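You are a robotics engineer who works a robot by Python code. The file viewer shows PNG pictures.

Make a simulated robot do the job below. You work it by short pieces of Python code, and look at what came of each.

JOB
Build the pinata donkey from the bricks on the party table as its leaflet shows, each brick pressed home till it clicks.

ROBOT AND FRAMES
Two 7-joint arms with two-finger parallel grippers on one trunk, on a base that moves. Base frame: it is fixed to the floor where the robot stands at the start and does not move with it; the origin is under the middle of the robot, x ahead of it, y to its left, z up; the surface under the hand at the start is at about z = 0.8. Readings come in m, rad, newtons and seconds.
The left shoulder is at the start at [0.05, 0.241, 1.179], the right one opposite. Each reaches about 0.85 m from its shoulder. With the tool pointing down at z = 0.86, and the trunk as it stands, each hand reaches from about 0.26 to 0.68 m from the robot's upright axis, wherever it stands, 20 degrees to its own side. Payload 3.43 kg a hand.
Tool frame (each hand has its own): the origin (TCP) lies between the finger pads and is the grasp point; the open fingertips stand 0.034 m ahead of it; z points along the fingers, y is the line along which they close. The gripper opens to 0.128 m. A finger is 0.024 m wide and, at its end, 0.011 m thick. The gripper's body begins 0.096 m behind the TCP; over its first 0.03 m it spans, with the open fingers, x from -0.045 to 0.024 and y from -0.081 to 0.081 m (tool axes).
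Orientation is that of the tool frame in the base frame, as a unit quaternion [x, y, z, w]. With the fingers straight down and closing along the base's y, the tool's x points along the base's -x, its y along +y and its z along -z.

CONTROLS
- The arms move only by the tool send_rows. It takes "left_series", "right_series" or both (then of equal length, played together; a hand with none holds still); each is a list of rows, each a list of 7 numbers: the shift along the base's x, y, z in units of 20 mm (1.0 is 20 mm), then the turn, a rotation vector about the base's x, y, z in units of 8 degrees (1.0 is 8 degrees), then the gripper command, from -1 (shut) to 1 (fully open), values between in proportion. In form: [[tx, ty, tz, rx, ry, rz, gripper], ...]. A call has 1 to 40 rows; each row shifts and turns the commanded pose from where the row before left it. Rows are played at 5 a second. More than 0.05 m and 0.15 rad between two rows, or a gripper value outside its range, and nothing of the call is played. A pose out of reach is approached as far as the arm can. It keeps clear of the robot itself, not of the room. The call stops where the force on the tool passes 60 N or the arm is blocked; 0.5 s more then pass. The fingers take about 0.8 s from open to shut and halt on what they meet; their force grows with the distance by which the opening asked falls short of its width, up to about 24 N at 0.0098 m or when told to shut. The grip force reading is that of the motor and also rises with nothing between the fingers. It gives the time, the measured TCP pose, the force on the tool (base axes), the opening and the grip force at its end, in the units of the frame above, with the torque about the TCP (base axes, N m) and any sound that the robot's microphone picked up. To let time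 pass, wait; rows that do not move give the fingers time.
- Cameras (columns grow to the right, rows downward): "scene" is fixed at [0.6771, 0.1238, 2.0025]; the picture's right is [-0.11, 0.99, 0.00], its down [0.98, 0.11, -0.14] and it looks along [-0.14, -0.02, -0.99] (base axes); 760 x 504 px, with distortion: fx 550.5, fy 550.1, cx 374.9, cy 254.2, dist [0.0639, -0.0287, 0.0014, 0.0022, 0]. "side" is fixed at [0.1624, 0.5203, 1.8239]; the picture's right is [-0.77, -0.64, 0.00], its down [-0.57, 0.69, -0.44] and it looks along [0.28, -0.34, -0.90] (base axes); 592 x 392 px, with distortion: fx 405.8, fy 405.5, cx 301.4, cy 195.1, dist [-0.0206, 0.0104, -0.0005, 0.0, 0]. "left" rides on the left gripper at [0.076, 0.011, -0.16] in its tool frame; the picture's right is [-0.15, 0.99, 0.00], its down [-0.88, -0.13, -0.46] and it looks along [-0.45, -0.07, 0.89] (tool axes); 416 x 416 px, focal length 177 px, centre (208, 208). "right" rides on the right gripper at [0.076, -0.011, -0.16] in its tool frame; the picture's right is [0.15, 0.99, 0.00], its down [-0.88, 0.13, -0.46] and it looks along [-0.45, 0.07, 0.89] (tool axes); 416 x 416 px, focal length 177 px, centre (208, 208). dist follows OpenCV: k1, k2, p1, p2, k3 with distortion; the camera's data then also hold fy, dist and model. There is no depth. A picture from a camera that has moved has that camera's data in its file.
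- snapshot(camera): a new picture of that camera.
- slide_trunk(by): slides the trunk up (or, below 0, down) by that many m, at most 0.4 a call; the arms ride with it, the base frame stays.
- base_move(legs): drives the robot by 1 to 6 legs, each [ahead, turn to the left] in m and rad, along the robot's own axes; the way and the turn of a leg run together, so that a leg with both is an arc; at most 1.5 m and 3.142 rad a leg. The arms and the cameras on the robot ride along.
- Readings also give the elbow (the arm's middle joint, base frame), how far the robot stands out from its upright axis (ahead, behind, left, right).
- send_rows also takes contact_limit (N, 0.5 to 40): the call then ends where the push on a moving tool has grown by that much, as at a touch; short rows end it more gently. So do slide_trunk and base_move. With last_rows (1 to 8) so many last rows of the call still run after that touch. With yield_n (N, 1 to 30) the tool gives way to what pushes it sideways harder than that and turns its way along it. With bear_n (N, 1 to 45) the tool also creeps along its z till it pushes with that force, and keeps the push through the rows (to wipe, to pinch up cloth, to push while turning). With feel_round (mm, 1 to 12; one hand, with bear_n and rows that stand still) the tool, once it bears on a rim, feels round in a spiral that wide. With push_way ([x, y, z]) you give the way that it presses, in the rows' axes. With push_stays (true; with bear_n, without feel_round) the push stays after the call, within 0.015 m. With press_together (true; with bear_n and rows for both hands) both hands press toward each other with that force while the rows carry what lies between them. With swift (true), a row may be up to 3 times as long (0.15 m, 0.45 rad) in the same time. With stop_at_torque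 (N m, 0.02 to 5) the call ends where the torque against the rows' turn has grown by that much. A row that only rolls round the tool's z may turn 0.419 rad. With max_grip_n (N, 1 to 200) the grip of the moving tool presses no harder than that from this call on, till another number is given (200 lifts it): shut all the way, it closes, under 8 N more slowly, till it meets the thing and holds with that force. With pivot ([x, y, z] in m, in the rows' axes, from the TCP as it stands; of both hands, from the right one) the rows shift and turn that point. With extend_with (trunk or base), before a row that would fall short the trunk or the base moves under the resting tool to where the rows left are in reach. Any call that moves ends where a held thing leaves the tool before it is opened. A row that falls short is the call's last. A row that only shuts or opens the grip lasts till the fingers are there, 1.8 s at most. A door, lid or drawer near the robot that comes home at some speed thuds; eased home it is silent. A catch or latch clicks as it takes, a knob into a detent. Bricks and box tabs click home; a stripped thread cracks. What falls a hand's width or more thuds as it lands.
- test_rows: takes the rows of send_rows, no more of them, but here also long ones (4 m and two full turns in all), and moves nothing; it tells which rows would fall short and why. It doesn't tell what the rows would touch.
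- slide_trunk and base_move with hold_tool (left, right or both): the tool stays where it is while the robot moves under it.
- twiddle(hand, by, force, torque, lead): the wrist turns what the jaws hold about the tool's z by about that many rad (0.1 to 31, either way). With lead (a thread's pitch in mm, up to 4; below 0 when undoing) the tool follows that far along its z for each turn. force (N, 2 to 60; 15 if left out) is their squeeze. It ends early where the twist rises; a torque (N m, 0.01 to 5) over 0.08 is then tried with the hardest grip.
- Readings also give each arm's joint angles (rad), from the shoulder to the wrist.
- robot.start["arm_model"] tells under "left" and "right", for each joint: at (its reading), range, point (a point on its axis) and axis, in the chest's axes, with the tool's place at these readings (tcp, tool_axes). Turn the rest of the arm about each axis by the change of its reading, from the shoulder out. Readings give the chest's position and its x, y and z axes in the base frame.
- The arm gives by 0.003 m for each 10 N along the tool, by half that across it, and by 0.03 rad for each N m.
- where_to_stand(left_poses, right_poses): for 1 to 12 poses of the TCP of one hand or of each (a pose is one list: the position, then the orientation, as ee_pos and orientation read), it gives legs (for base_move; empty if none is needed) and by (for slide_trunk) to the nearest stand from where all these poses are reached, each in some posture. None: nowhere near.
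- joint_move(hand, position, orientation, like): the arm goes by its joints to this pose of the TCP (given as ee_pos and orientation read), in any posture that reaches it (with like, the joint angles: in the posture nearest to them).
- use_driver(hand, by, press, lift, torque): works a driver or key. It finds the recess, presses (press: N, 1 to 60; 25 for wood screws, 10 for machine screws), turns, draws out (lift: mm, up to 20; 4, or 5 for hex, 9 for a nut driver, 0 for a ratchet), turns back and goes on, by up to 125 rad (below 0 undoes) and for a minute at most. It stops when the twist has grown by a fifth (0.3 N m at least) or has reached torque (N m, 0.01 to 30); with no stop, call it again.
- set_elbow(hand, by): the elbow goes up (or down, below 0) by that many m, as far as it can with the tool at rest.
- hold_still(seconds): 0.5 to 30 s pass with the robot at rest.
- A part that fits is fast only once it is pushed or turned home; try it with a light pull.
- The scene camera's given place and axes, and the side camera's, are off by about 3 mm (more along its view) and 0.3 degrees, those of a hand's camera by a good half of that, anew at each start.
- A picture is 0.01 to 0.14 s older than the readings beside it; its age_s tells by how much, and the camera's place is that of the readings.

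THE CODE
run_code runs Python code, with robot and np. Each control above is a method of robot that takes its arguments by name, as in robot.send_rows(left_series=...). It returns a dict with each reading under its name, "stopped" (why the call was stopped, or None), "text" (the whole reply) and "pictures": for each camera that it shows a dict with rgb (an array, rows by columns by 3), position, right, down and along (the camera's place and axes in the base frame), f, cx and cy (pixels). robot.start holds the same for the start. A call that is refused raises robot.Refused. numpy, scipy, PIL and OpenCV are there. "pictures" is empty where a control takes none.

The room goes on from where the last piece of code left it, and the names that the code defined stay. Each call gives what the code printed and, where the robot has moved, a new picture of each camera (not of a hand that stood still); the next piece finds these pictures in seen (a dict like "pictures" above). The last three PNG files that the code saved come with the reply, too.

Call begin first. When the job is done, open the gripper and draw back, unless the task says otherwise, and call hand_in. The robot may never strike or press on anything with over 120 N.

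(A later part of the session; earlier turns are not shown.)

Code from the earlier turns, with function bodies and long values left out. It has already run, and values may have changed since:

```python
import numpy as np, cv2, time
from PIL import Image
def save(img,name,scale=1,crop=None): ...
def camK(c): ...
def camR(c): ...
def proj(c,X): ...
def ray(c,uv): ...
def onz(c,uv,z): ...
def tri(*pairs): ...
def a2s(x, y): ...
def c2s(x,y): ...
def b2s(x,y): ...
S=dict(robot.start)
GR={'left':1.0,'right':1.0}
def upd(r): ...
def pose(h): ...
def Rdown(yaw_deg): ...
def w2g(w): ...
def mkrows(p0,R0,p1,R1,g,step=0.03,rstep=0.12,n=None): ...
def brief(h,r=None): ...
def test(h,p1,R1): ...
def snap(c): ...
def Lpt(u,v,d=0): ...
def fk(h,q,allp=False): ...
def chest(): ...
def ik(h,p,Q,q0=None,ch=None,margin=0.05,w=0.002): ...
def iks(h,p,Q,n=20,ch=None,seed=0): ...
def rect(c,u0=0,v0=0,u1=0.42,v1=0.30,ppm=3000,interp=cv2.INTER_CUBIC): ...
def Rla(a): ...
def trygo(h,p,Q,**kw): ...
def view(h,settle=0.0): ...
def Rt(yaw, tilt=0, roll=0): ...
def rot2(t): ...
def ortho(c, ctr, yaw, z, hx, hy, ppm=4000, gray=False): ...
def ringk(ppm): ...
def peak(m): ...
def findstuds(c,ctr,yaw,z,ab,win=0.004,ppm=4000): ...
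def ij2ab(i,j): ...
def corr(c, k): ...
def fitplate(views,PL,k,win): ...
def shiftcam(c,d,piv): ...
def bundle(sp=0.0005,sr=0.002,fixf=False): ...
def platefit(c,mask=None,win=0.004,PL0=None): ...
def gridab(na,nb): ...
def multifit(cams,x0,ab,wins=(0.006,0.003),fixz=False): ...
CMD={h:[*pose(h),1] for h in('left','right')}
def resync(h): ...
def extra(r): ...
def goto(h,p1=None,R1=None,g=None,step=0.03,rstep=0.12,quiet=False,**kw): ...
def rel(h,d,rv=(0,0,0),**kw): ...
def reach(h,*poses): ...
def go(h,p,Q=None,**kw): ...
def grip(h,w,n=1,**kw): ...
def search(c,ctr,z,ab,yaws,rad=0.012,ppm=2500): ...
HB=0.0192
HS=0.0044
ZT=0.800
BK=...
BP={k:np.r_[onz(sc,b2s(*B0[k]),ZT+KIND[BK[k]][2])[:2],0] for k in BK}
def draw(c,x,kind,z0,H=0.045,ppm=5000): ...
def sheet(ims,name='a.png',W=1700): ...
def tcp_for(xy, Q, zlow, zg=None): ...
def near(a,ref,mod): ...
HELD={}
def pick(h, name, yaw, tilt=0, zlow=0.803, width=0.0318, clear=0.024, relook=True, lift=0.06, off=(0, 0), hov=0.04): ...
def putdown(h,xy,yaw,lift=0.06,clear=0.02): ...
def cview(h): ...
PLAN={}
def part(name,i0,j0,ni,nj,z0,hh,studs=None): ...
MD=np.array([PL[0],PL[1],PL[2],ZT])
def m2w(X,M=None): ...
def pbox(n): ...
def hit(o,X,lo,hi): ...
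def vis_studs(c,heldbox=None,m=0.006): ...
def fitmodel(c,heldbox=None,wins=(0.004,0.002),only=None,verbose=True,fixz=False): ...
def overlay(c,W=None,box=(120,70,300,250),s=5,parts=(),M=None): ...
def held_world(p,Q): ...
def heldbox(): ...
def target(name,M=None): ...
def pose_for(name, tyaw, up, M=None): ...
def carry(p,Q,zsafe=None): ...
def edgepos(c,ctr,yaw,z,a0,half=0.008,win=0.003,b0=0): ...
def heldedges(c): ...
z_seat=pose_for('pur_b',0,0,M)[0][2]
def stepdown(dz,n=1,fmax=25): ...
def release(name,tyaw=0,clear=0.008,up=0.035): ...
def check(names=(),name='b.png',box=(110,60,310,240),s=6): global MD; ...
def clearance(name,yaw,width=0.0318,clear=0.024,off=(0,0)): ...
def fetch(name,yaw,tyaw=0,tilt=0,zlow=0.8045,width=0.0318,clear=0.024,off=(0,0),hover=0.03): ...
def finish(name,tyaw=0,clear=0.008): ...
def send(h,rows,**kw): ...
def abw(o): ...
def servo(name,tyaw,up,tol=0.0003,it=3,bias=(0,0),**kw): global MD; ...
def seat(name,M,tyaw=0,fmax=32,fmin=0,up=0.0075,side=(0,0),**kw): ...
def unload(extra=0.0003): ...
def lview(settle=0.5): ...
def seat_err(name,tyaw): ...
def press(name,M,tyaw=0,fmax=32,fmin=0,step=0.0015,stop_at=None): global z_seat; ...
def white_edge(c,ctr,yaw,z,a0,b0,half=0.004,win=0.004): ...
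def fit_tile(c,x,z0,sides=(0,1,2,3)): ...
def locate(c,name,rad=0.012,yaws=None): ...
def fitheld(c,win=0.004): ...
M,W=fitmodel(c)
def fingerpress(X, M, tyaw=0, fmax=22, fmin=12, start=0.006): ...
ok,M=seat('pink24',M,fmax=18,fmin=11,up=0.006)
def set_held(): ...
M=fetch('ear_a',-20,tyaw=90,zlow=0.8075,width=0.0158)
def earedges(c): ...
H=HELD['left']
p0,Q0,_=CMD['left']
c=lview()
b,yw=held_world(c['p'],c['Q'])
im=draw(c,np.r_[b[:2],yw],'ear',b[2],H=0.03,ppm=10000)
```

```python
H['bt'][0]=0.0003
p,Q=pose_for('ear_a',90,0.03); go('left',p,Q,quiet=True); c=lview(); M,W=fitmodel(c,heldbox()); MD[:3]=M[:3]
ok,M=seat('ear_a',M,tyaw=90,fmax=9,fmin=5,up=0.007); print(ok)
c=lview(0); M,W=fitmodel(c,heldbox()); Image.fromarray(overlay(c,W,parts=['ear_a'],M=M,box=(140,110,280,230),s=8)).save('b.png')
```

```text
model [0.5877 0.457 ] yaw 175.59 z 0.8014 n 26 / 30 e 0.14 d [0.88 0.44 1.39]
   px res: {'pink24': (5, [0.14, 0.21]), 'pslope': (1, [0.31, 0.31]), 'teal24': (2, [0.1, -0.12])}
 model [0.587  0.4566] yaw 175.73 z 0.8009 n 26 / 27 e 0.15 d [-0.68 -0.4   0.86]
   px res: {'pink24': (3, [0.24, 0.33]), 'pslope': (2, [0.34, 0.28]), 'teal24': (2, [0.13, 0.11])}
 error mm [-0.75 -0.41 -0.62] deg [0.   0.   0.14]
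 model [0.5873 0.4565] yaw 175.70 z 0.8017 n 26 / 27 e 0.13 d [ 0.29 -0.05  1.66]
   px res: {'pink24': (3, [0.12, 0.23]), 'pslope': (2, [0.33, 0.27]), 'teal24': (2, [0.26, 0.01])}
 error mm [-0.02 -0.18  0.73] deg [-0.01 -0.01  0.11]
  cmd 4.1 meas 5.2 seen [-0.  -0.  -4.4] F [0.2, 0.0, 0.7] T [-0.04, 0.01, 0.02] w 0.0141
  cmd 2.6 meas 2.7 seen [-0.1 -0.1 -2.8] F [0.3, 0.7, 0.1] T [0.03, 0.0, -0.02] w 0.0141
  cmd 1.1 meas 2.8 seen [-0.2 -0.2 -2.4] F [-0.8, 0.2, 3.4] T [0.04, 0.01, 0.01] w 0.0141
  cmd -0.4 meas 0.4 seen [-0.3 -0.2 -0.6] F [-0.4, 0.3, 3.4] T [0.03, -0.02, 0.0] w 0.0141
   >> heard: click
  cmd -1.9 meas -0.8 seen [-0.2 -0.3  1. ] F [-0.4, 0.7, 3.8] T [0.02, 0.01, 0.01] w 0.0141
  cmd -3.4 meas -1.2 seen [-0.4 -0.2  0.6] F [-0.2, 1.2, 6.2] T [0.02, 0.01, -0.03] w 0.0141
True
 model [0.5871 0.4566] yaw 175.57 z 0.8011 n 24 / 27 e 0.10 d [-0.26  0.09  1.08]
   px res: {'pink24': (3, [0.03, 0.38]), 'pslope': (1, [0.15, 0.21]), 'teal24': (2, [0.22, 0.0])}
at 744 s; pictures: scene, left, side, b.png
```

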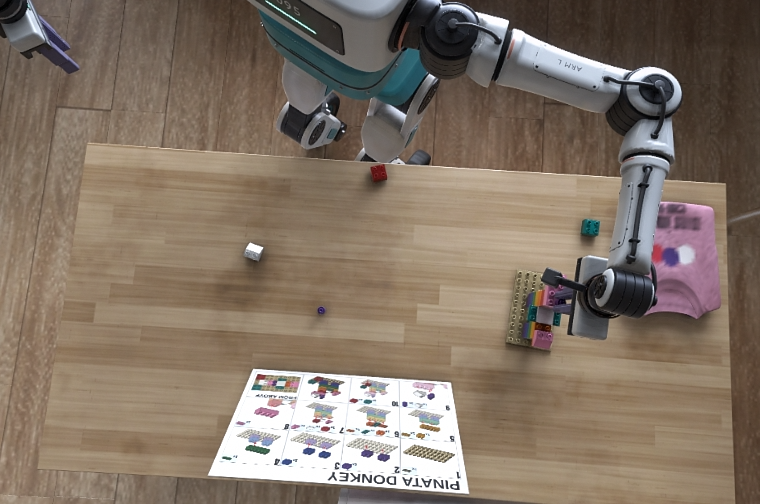

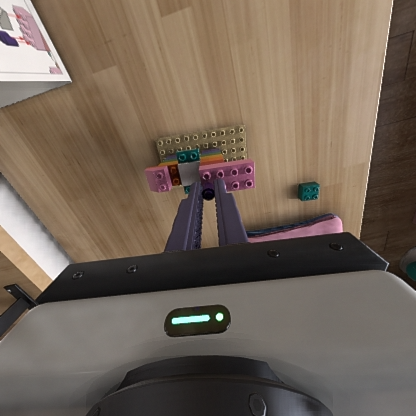

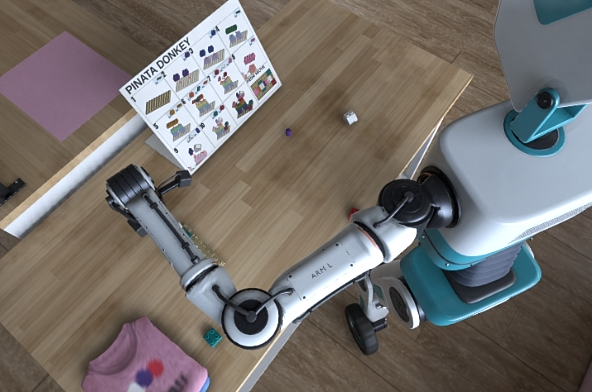

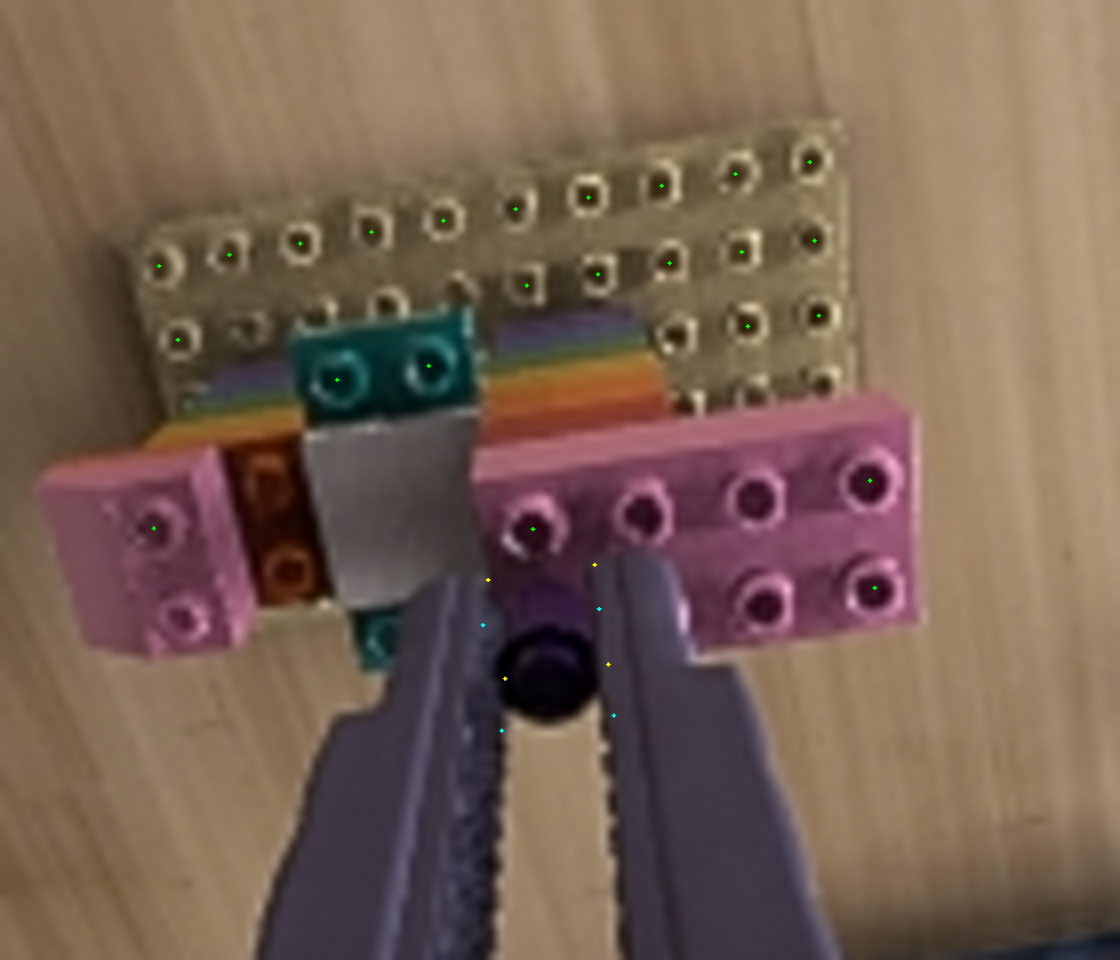

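```python
finish('ear_a',90)
Q=Rt(0); carry(tcp_for(BP['ear_b'],Q,0.8075)+[0,0,0.04],Q)
ims=[pick('left','ear_b',0,0,0.8075,0.0158,off=(-0.0045,0))]; set_held(); H=HELD['left']; H['bt'][1]=-0.00045
c=lview(); e1=earedges(c); b,yw=held_world(c['p'],c['Q']); ims.append(draw(c,np.r_[b[:2],yw],'ear',b[2],H=0.03,ppm=10000))
p,Q=pose_for('ear_b',90,0.035); carry(p+[0,-0.08,0],Q); c=lview(); e2=earedges(c); b,yw=held_world(c['p'],c['Q']); ims.append(draw(c,np.r_[b[:2],yw],'ear',b[2],H=0.03,ppm=10000))
print(H['bt']); sheet(ims)
```

```text
left t=744.1 p [0.5812 0.4656 0.9819] rv [ 0.   -0.13 85.54] F [0.4, 0.2, 2.7] T [0.01, -0.02, 0.02] w 0.0141 gf 24.0 stop None
 model [0.5871 0.4566] yaw 175.54 z 0.8013 n 24 / 27 e 0.10 d [-0.25  0.05  1.35]
   px res: {'pink24': (3, [0.03, 0.29]), 'pslope': (1, [0.19, 0.16]), 'teal24': (2, [0.28, 0.01])}
 seated brick in tool mm [ 0.57 -0.16 40.45] assumed [ 0.3  -0.45 41.36]
left t=745.1 p [0.5822 0.4655 0.9809] rv [ 0.   -0.13 85.54] F [-0.6, 1.1, 0.4] T [-0.01, -0.01, -0.01] w 0.0244 gf 0.1 stop None
 model [0.5869 0.457 ] yaw 175.52 z 0.8015 n 28 / 34 e 0.09 d [-0.44  0.48  1.52]
   px res: {'ear_a': (1, [0.08, -0.16]), 'or23': (1, [-0.09, 0.3]), 'pink24': (7, [-0.0, 0.14]), 'teal24': (3, [0.23, 0.1])}
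ear_b score 0.40 [0.6404 0.0035] yaw 0.0 [np.int64(1)] 0.00 moved [ 1.2 -1. ]
left t=759.8 p [0.6363 0.0035 0.8414] rv [-0.23  0.11  0.  ] F [-0.4, 0.2, 0.0] T [0.03, 0.0, -0.05] w 0.0146 gf 23.4 stop None
 ear edges -> tool x mm {'near_bot': (-5.43, 28), 'far_top': (-4.63, 99)}
 ear edges -> tool x mm {'near_bot': (-5.93, 25), 'far_top': (-4.53, 43)}
[-0.0044 -0.0004  0.0415]
at 768 s; pictures: scene, left, side, b.png, a.png
```

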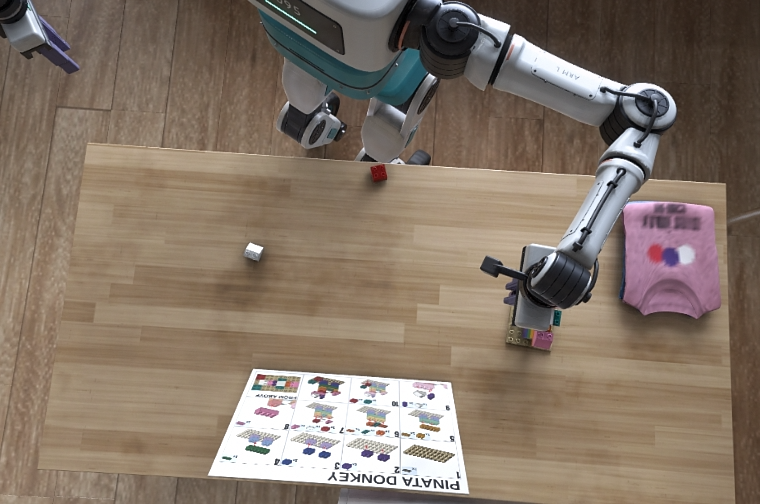

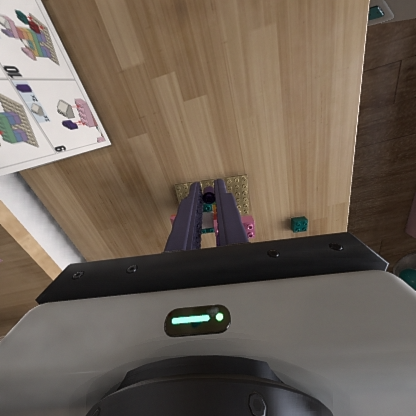

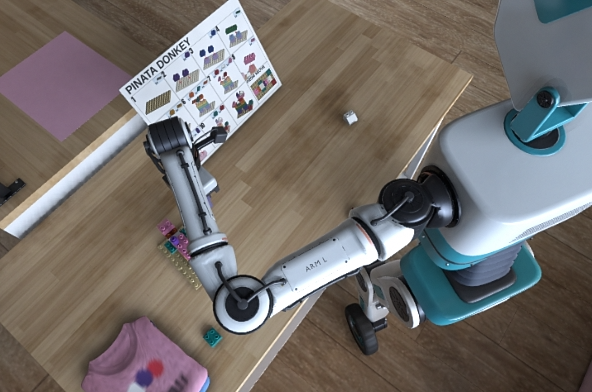

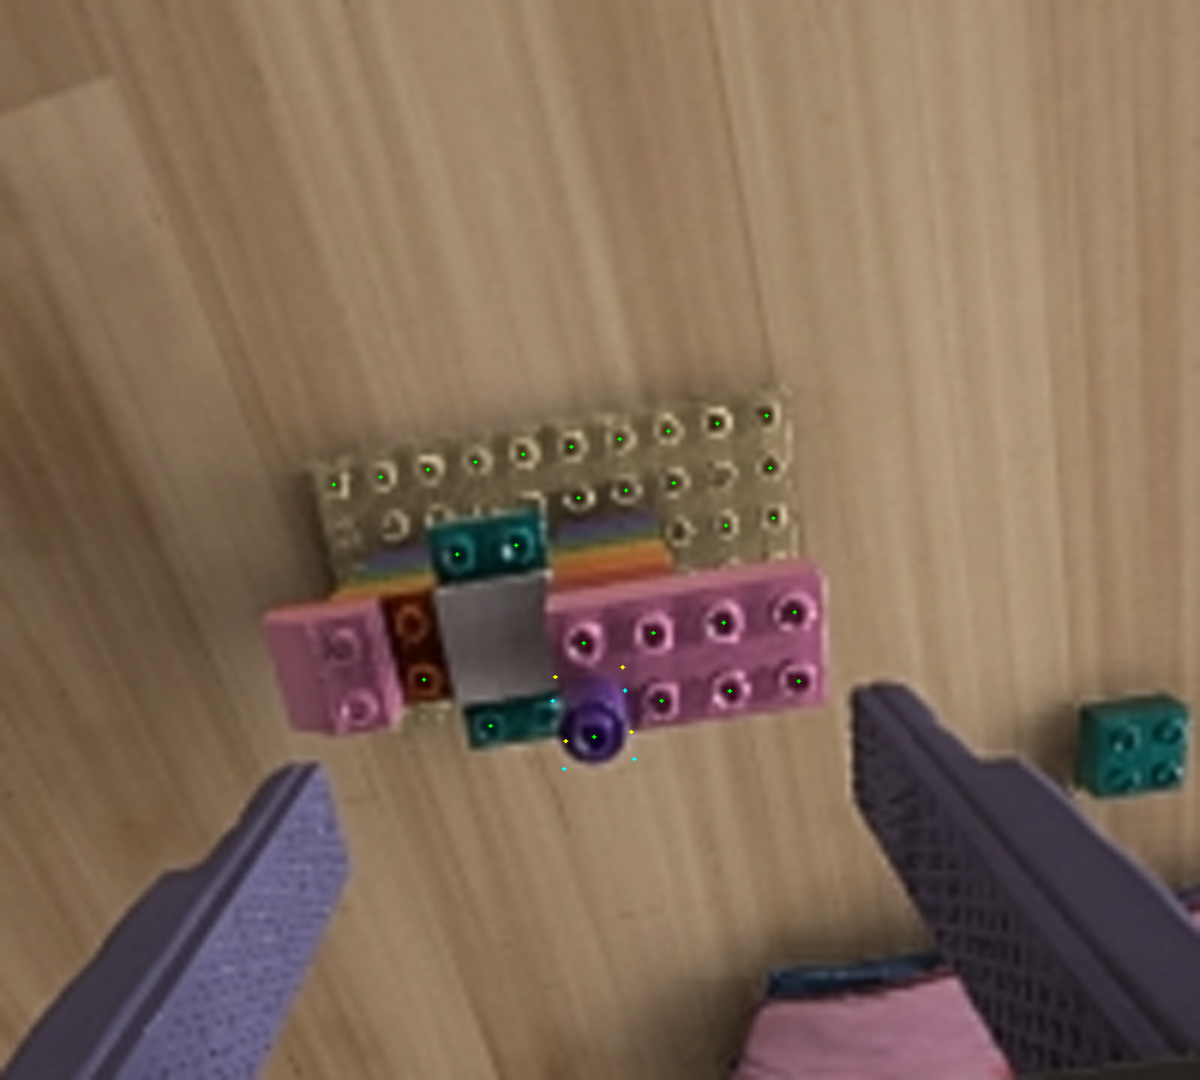

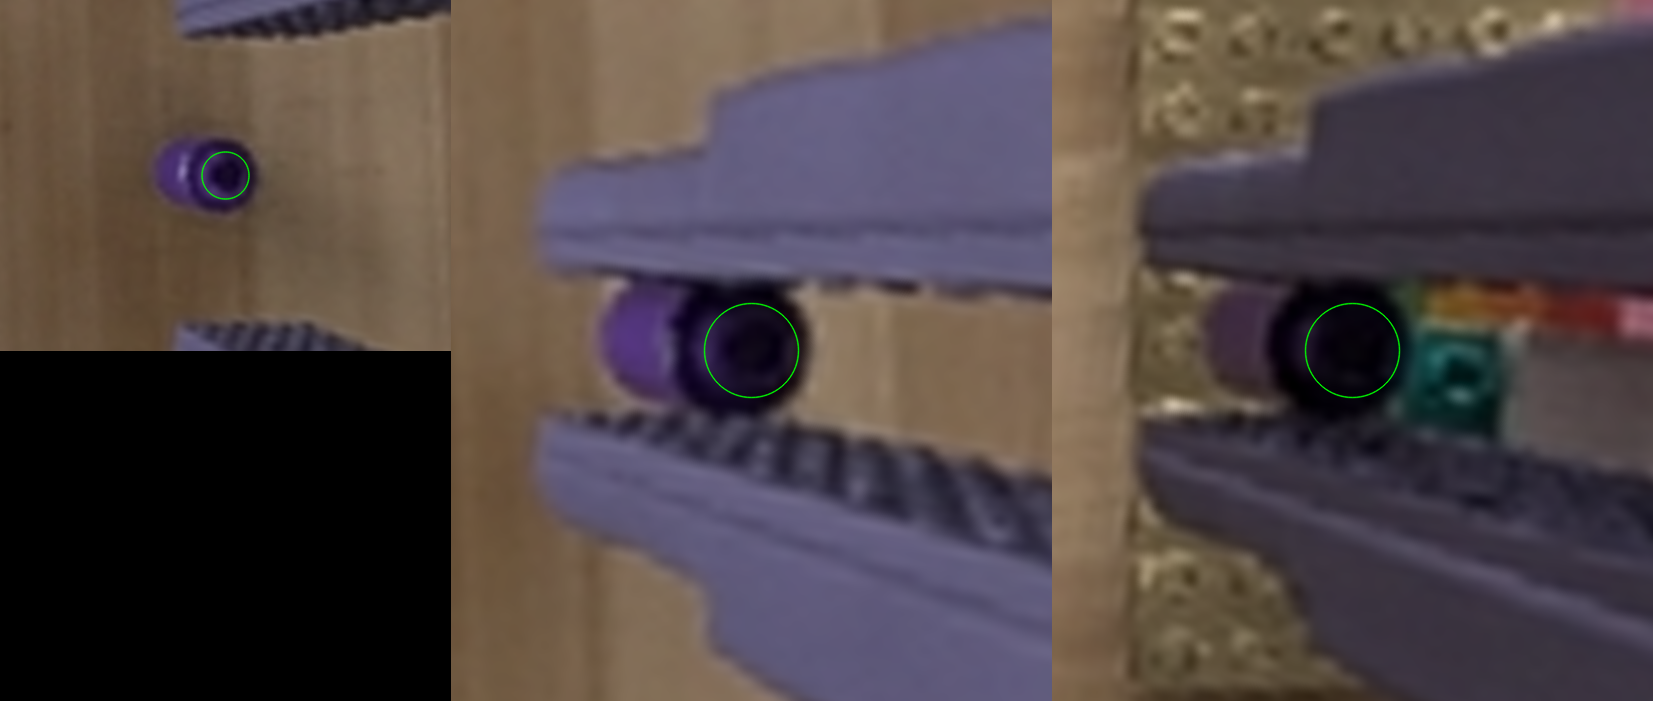

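```python
H['bt'][:2]=[-0.0041,-0.0003]
p,Q=pose_for('ear_b',90,0.035); go('left',p,Q,quiet=True); c=lview(); M,W=fitmodel(c,heldbox()); MD[:3]=M[:3]
ok,M=seat('ear_b',M,tyaw=90,fmax=9,fmin=5,up=0.007,side=(0,0.0025)); print(ok)
if ok: finish('ear_b',90)
```

```text
model [0.5878 0.4571] yaw 175.33 z 0.8013 n 17 / 25 e 0.08 d [0.87 0.03 1.34]
   px res: {'pink24': (1, [-0.07, 0.28]), 'pslope': (1, [0.03, 0.31]), 'teal24': (2, [-0.11, -0.12])}
 model [0.587  0.4565] yaw 175.72 z 0.8009 n 23 / 27 e 0.12 d [-0.74 -0.59  0.89]
   px res: {'pslope': (1, [0.11, 0.19]), 'teal24': (2, [-0.01, -0.09])}
 error mm [-0.47  1.65 -0.45] deg [0.01 0.01 0.4 ]
 model [0.5868 0.4569] yaw 175.69 z 0.8014 n 25 / 29 e 0.11 d [-0.21  0.44  1.4 ]
   px res: {'pink24': (1, [-0.03, 0.34]), 'pslope': (1, [-0.2, 0.36]), 'teal24': (2, [0.09, -0.02])}
 error mm [-0.27  0.45  0.59] deg [0.03 0.02 0.38]
 model [0.5866 0.4572] yaw 175.68 z 0.8010 n 24 / 29 e 0.09 d [-0.2   0.31  1.  ]
   px res: {'pink24': (1, [-0.07, 0.3]), 'pslope': (1, [0.07, 0.2]), 'teal24': (2, [0.06, -0.15])}
 error mm [-0.33  0.47 -0.44] deg [0.04 0.04 0.38]
  cmd 4.0 meas 4.2 seen [ 1.1 -0.1 -4.7] F [-0.6, -1.2, 0.2] T [-0.01, -0.01, 0.01] w 0.0146
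   slide [ 0.8 -0.1]
  cmd 4.0 meas 4.2 seen [-0.2  0.1 -4.8] F [-0.2, 0.3, -0.1] T [-0.04, 0.01, 0.0] w 0.0146
  cmd 2.6 meas 2.7 seen [-0.4  0.3 -2.8] F [0.1, 0.1, 1.5] T [-0.02, -0.03, 0.03] w 0.0146
  cmd 1.1 meas 2.2 seen [-0.5  0.2 -2.4] F [0.5, -0.6, 3.9] T [0.02, -0.04, 0.01] w 0.0146
  cmd -0.4 meas 0.6 seen [-0.4  0.2 -0.8] F [0.2, 0.5, 3.4] T [0.02, 0.04, -0.02] w 0.0146
   >> heard: click
  cmd -1.9 meas -0.4 seen [-0.5  0.4 -0.2] F [0.8, 0.8, 5.2] T [0.03, -0.03, 0.0] w 0.0146
True
left t=778.7 p [0.5787 0.4441 0.9822] rv [-0.13 -0.13 85.22] F [-0.2, 0.2, 1.8] T [-0.01, -0.05, -0.01] w 0.0146 gf 24.5 stop None
 model [0.587  0.4569] yaw 175.56 z 0.7999 n 28 / 28 e 0.11 d [ 0.42 -0.35 -0.1 ]
   px res: {'pink24': (1, [-0.24, 0.49]), 'pslope': (1, [0.06, 0.31]), 'teal24': (2, [0.15, -0.04])}
 seated brick in tool mm [-4.46  0.23 41.64] assumed [-4.1  -0.3  41.48]
left t=779.5 p [0.5774 0.4449 0.9813] rv [ 0.13  0.25 85.22] F [-0.5, 0.4, -0.2] T [0.02, -0.01, 0.02] w 0.0236 gf 0.1 stop None
 model [0.5878 0.4572] yaw 175.93 z 0.8010 n 25 / 35 e 0.16 d [ 1.18 -0.02  0.99]
   px res: {'ear_a': (1, [0.25, -0.34]), 'ear_b': (1, [0.27, -0.18]), 'pink24': (6, [0.14, 0.07]), 'pslope': (2, [-0.06, 0.07]), 'teal24': (3, [0.08, -0.18])}
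at 783 s; pictures: scene, left, side, b.png
```

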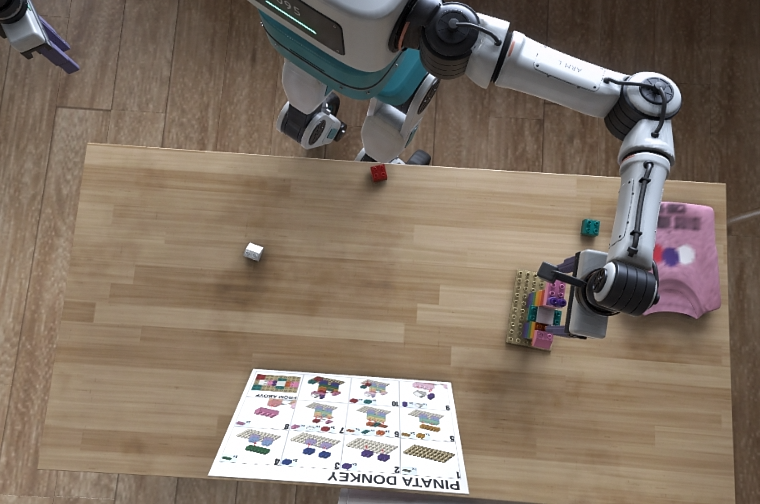

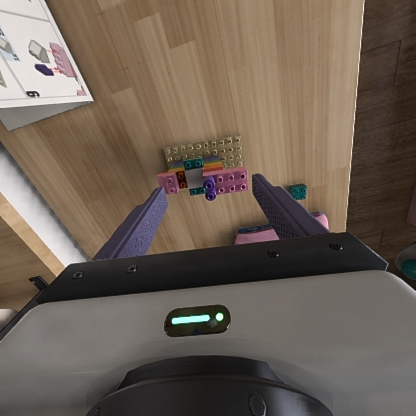

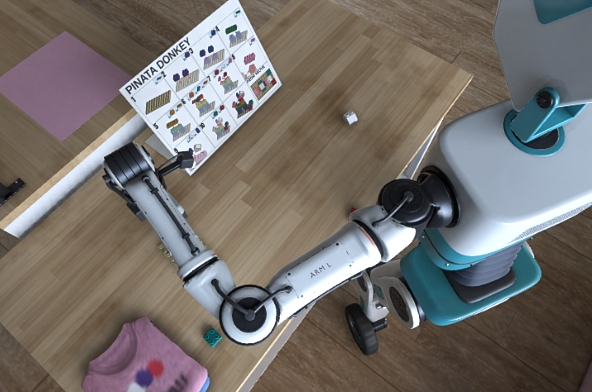

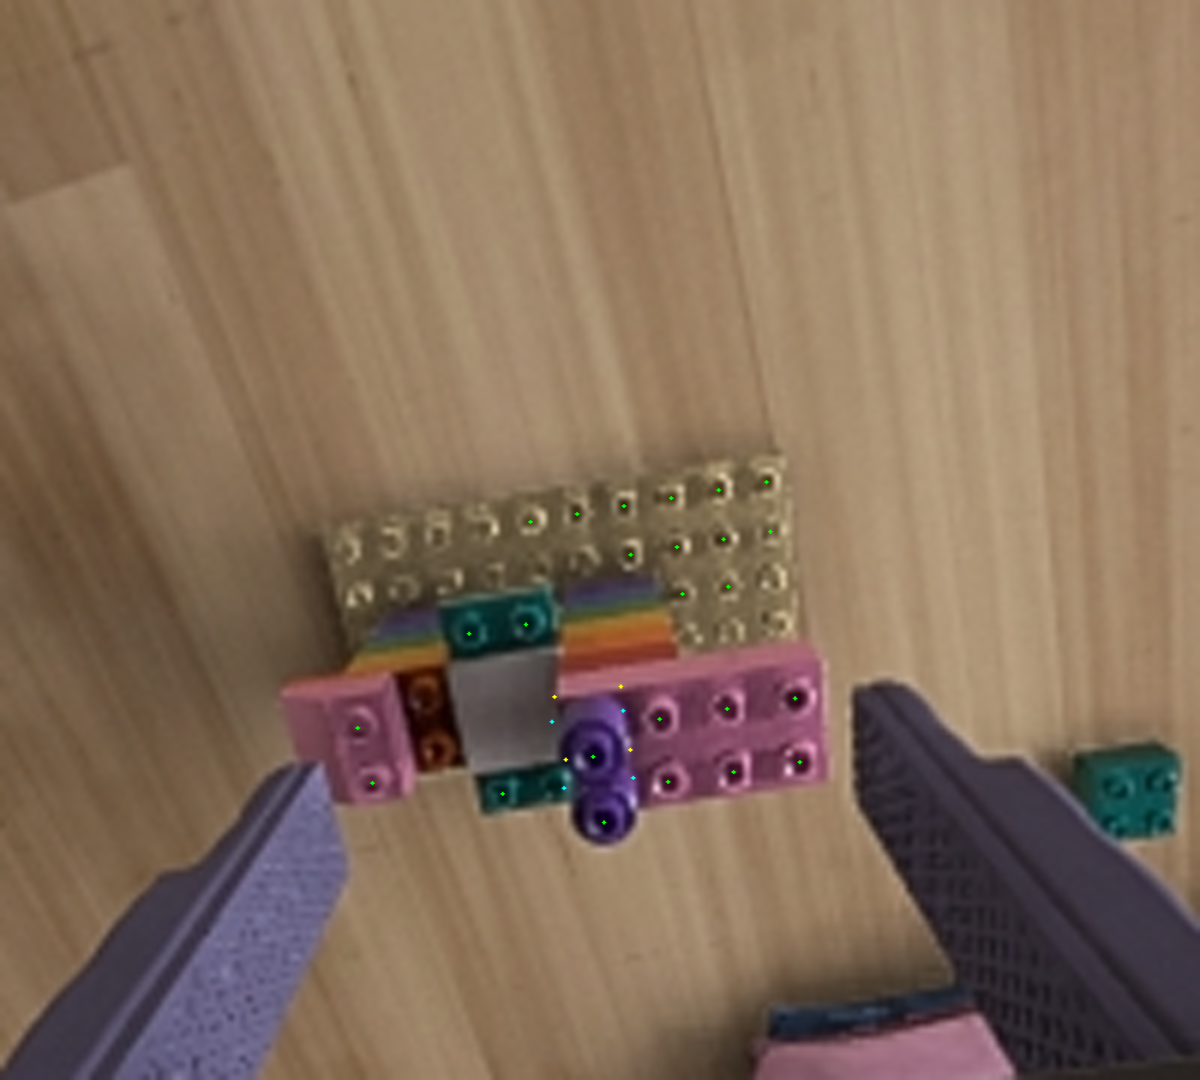

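```python
carry(np.array([0.53,-0.15,0.90]),Rt(-14)); sheet([locate(lview(),'wslope',0.005,np.radians(np.arange(156,177,2.)))],'c.png')
M=fetch('wslope',-14,zlow=0.803,off=(0.002,0)); H=HELD['left']; H['bt'][0]+=0.0003
p,Q=pose_for('wslope',0,0.007,M); go('left',p,Q,step=0.008,contact_limit=4,quiet=True)
c,M,W=servo('wslope',0,0.007,tol=0.0004)
ok=press('wslope',M,0,fmax=8,fmin=0,step=0.001,stop_at=3.5); print(ok)
c=lview(0); M2,W=fitmodel(c,heldbox()); Image.fromarray(overlay(c,W,parts=['wslope'],M=M2,box=(150,110,270,240),s=8)).save('b.png')
```

```text
wslope score 0.54 [ 0.5293 -0.1587] yaw 164.7 [np.int64(2)] 0.00 moved [-0.7  1.3]
clearance (0.2701995447432513, 'red_a')
wslope score 0.53 [ 0.5297 -0.1598] yaw 166.3 [np.int64(2)] 0.01 moved [ 0.3 -1.1]
left t=799.9 p [ 0.5311 -0.1606  0.836 ] rv [  0.23   0.23 -13.55] F [0.5, -0.4, 0.1] T [-0.01, 0.01, -0.02] w 0.0309 gf 24.6 stop None
 held wslope in tool mm [ 2.32 -0.52 36.83] dyaw -0.16 [np.int64(2)] e 0.03
 held wslope in tool mm [ 2.31 -0.48 36.83] dyaw -0.12 [np.int64(2)] e 0.02
 edges -> tool x mm {'near_bot': (1.55, 185), 'far_top': (0.25, 51), 'near_top': (0.05, 0)}
 use [ 2.31 -0.45 36.83] from pick [ 1.95  0.   36.83]
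 model [0.5859 0.457 ] yaw 175.63 z 0.8024 n 14 / 19 e 0.11 d [-1.87 -0.15  2.43]
   px res: {'ear_a': (1, [0.16, -0.11]), 'ear_b': (1, [0.33, 0.19]), 'pslope': (1, [-0.19, 0.04])}
 model [0.5856 0.4567] yaw 175.17 z 0.8031 n 15 / 16 e 0.09 d [-0.31 -0.38  3.05]
   px res: {'ear_a': (1, [-0.07, 0.0]), 'ear_b': (1, [0.27, 0.26])}
 error mm [-0.37 -0.01  0.71] deg [-0.01 -0.01 -0.49]
 model [0.5858 0.4566] yaw 175.31 z 0.8038 n 15 / 16 e 0.11 d [ 0.21 -0.03  3.81]
   px res: {'ear_a': (1, [0.06, 0.19]), 'ear_b': (1, [0.12, -0.01])}
 error mm [ 0.03 -0.06  0.7 ] deg [-0.   -0.01  0.11]
  cmd 4.0 meas 4.4 seen [ 0.2 -0.  -5.3] F [-0.2, 0.2, 0.5] T [-0.01, 0.01, 0.02] w 0.0309
  cmd 2.9 meas 2.1 seen [ 0.2 -0.1 -3.9] F [-0.1, -0.6, 0.0] T [0.0, 0.01, 0.04] w 0.0309
  cmd 1.9 meas 2.0 seen [ 0.3 -0.1 -3.1] F [0.3, -0.5, 0.2] T [0.01, -0.04, -0.02] w 0.0309
  cmd 0.8 meas -0.6 seen [-0.1 -0.2 -2.6] F [0.2, 0.2, 0.0] T [0.05, 0.0, 0.01] w 0.0309
  cmd -0.2 meas 0.1 seen [-0.1 -0.2 -2.4] F [0.1, 1.4, 1.9] T [0.07, 0.03, -0.01] w 0.0309
  cmd -1.2 meas 0.1 seen [-0.  -0.2 -2.1] F [0.2, 1.0, 2.7] T [0.0, 0.02, 0.01] w 0.0309
  cmd -2.2 meas -0.1 seen [-0.1 -0.2 -2.5] F [0.4, 1.0, 4.4] T [0.04, 0.0, -0.01] w 0.0309
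None
 model [0.5856 0.4567] yaw 175.59 z 0.8012 n 15 / 16 e 0.08 d [-0.21  0.07  1.19]
   px res: {'ear_a': (1, [0.12, -0.16]), 'ear_b': (1, [0.25, 0.54])}
at 818 s; pictures: scene, left, side, c.png, a.png, b.png
```

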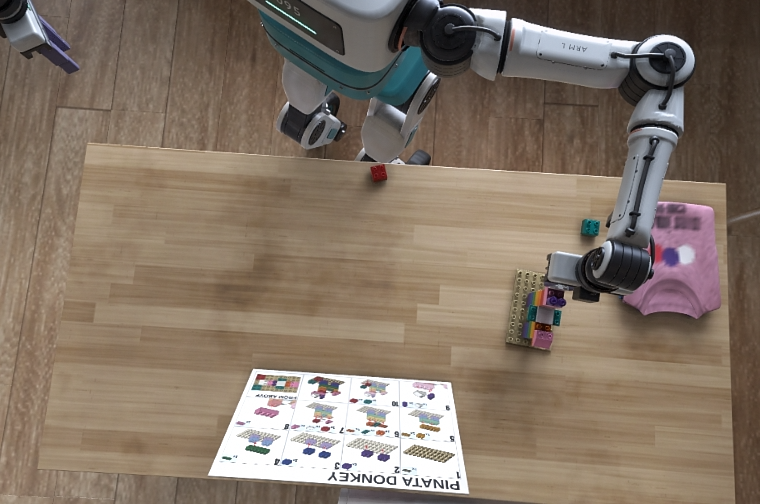

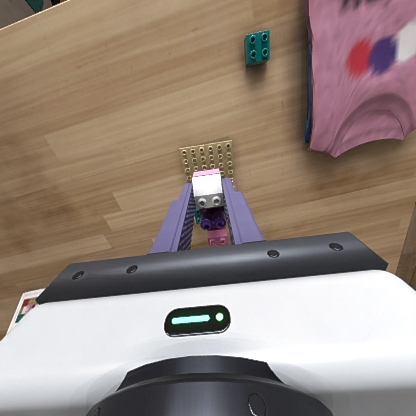

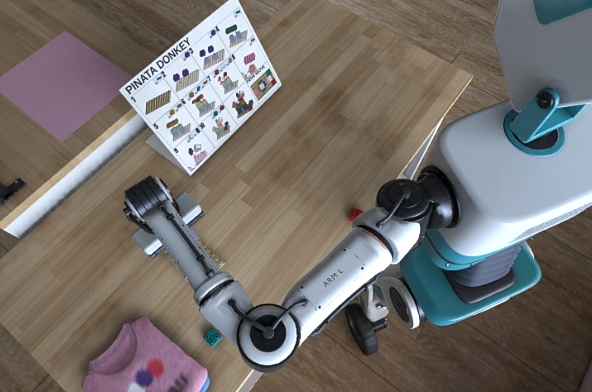

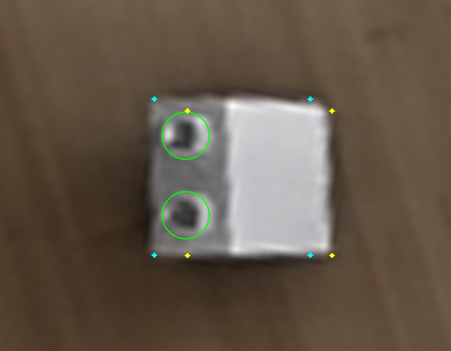

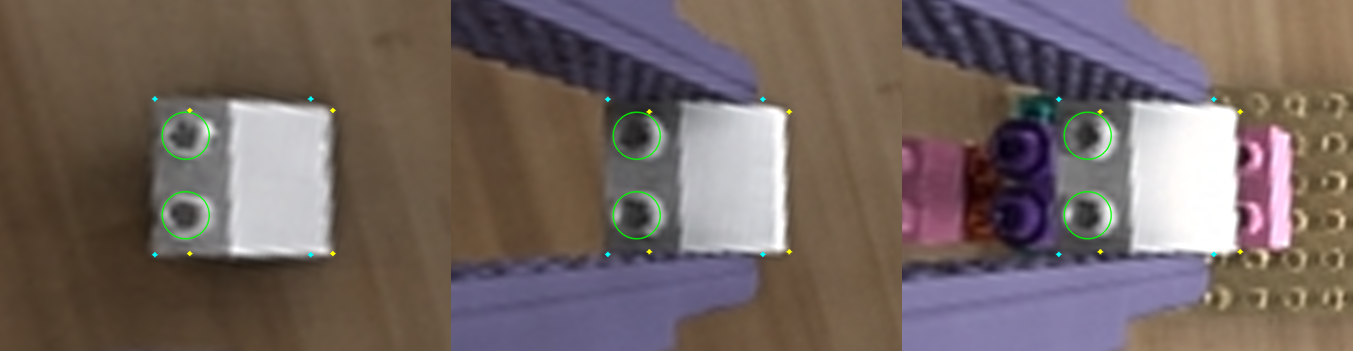

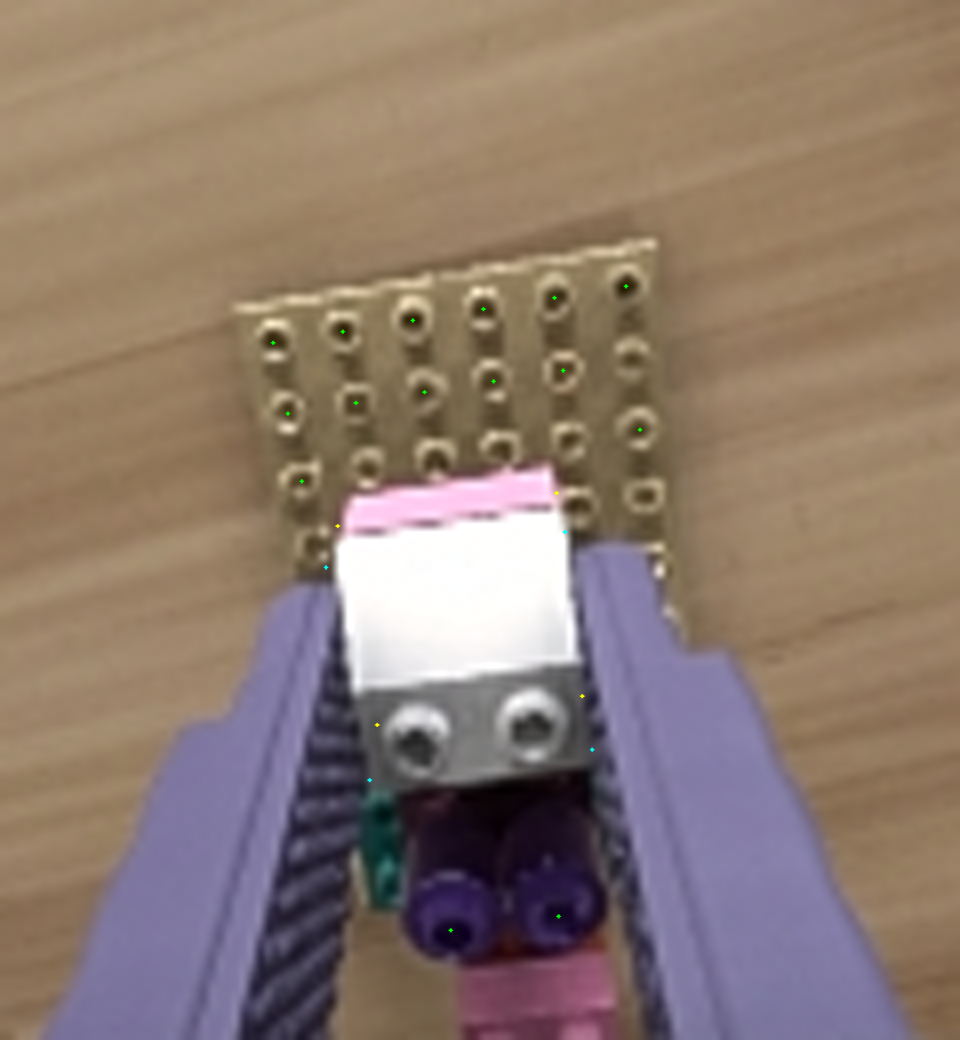

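```python
def ear_res(c,M2):
    X=np.array([np.r_[ij2ab(5,j),PLAN['ear_a']['z0']+PLAN['ear_a']['h']+HS] for j in(2,3)])
    o,uv,_=findstuds(c,M2[:2],M2[2],M2[3]+X[0,2],X[:,:2],0.004); return (uv-proj(c,m2w(X,M2))).mean(0),uv.mean(0)
g=GR['left']; lat=np.array([0.0002,0.0001]); clicked=False
for k in range(14):
    r=send('left',[[lat[0]/0.02,lat[1]/0.02,-0.0008/0.02,0,0,0,g]]+[[0,0,0,0,0,0,g]]*3)
    F=np.array(S['left_force']); c=lview(0); M2,W=fitmodel(c,heldbox(),only=['plate'],verbose=False); er,uv=ear_res(c,M2)
    print('cmd %.1f meas %.1f'%((CMD['left'][0][2]-z_seat)*1000,(S['left_ee_pos'][2]-z_seat)*1000),'F',F,'T',S['left_wrist_torque'],'ear res',er.round(2),'uv',uv.round(2),'plate',M2[[0,1,3]])
    if k==0: er0=er
    if 'click' in r['text']: clicked=True;break
    if F[2]>13 or r['stopped'] or np.linalg.norm(er-er0)>1.0: break
    e=F[:2]-np.array([-1.3,0]); lat=np.clip(e*0.00007,-0.00015,0.00015)*(np.abs(e)>0.7)
print(clicked); Image.fromarray(overlay(c,W,parts=['wslope'],M=M2,box=(150,110,270,240),s=8)).save('b.png')
```

```text
cmd -3.0 meas -0.4 F [-0.3  0.8  6.4] T [0.02, 0.02, 0.02] ear res [1.99 0.55] uv [214.35 225.63] plate [0.5859 0.4565 0.8011]
cmd -3.8 meas -1.1 F [-0.1  0.7  6.6] T [0.0, 0.04, 0.0] ear res [1.72 0.81] uv [214.23 225.83] plate [0.5859 0.4567 0.8003]
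cmd -4.6 meas -1.2 F [-1.5  0.   8.4] T [0.0, 0.07, 0.02] ear res [0.31 0.13] uv [212.78 225.54] plate [0.5862 0.4566 0.8006]
False
at 820 s; pictures: scene, side, b.png
```

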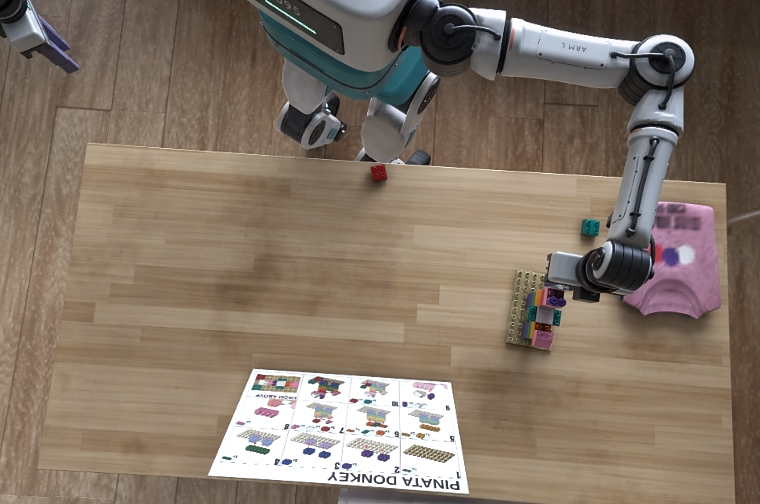

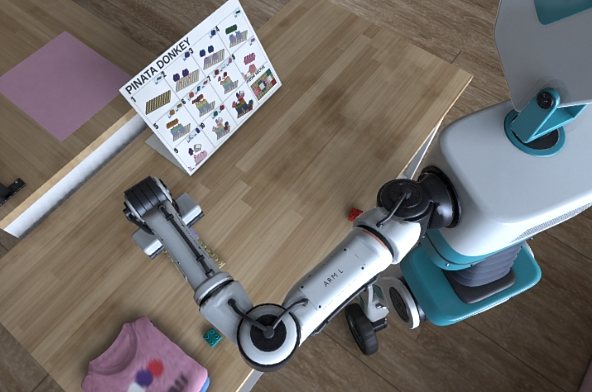

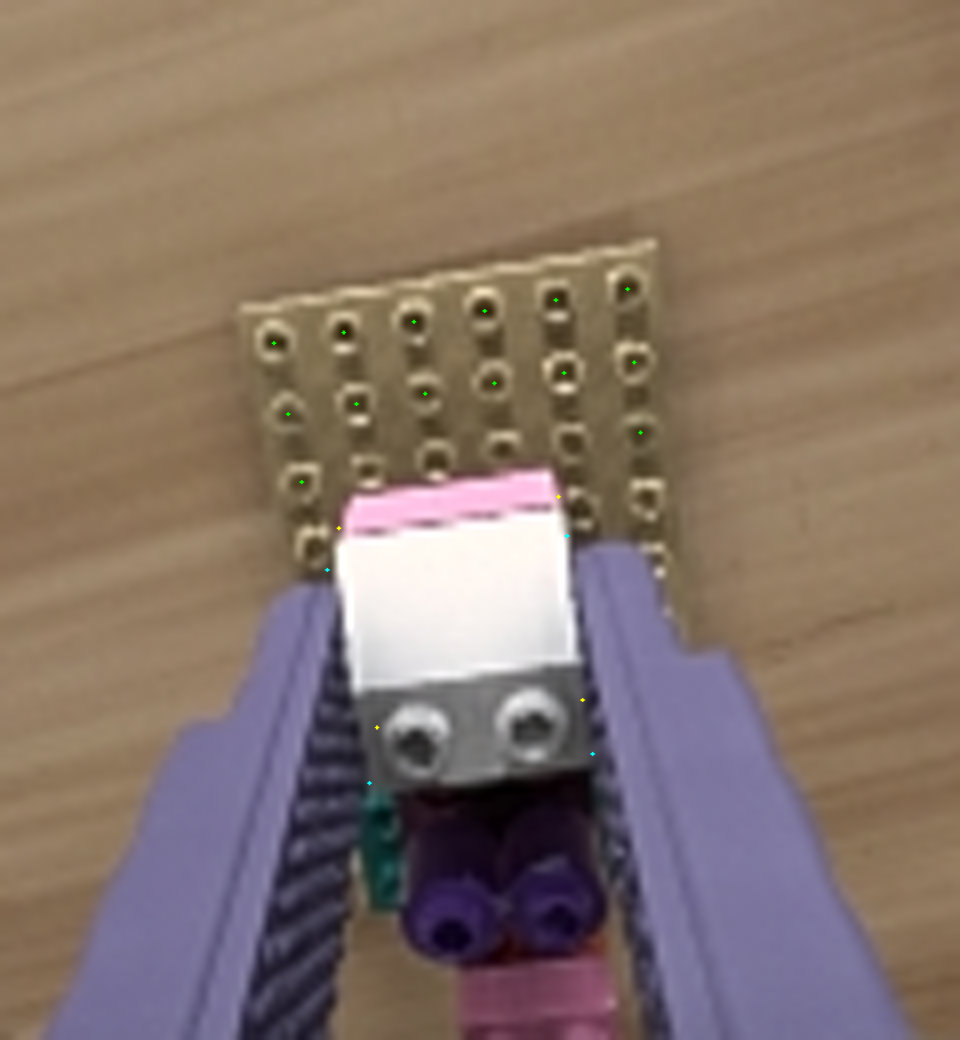

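```python
def track(c0,c1,box):
    x0,y0,x1,y1=box; up=lambda im:cv2.resize(im.astype(np.float32),None,fx=8,fy=8,interpolation=cv2.INTER_CUBIC)
    m=cv2.matchTemplate(up(c1['rgb'][y0-5:y1+5,x0-5:x1+5]),up(c0['rgb'][y0:y1,x0:x1]),cv2.TM_CCOEFF_NORMED); x,y,s=peak(m); return np.array([x,y])/8-5
c0=c; lat=np.zeros(2)
for k in range(10):
    r=send('left',[[lat[0]/0.02,lat[1]/0.02,-0.0008/0.02,0,0,0,g]]+[[0,0,0,0,0,0,g]]*3)
    F=np.array(S['left_force']); c=lview(0); de=track(c0,c,(200,216,226,231)); dp=track(c0,c,(182,142,232,166))
    print('cmd %.1f meas %.1f'%((CMD['left'][0][2]-z_seat)*1000,(S['left_ee_pos'][2]-z_seat)*1000),'F',F,'T',S['left_wrist_torque'],'ears',de.round(2),'plate',dp.round(2))
    if 'click' in r['text']: clicked=True;break
    if F[2]>13 or r['stopped'] or de[1]-dp[1]<-0.8: break
    e=F[:2]-np.array([-1.3,0]); lat=np.clip(e*0.00007,-0.00015,0.00015)*(np.abs(e)>0.7)
print(clicked); save(c['rgb'],'b.png',8,(150,110,270,240))
```

```text
cmd -5.4 meas -1.6 F [-2.4  0.8 10.2] T [0.02, 0.09, -0.02] ears [0.03 0.13] plate [-0.06  0.06]
cmd -6.2 meas -2.4 F [-2.9  1.3  9.4] T [0.02, 0.07, 0.04] ears [0.02 0.57] plate [-0.05  0.16]
cmd -7.0 meas -4.5 F [-0.4  2.3  8.9] T [0.07, 0.03, 0.04] ears [0.14 1.06] plate [-0.11  0.29]
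cmd -7.8 meas -4.7 F [-2.6  1.4 11.2] T [0.04, 0.04, 0.03] ears [0.08 1.16] plate [-0.09  0.48]
cmd -8.6 meas -4.7 F [-2.4  0.1 12. ] T [0.05, 0.02, 0.01] ears [0.13 1.15] plate [-0.07  0.4 ]
cmd -9.4 meas -4.8 F [-3.3  0.6 13.4] T [0.03, 0.03, -0.01] ears [0.13 1.11] plate [-0.08  0.3 ]
False
at 826 s; pictures: scene, left, side, b.png
```

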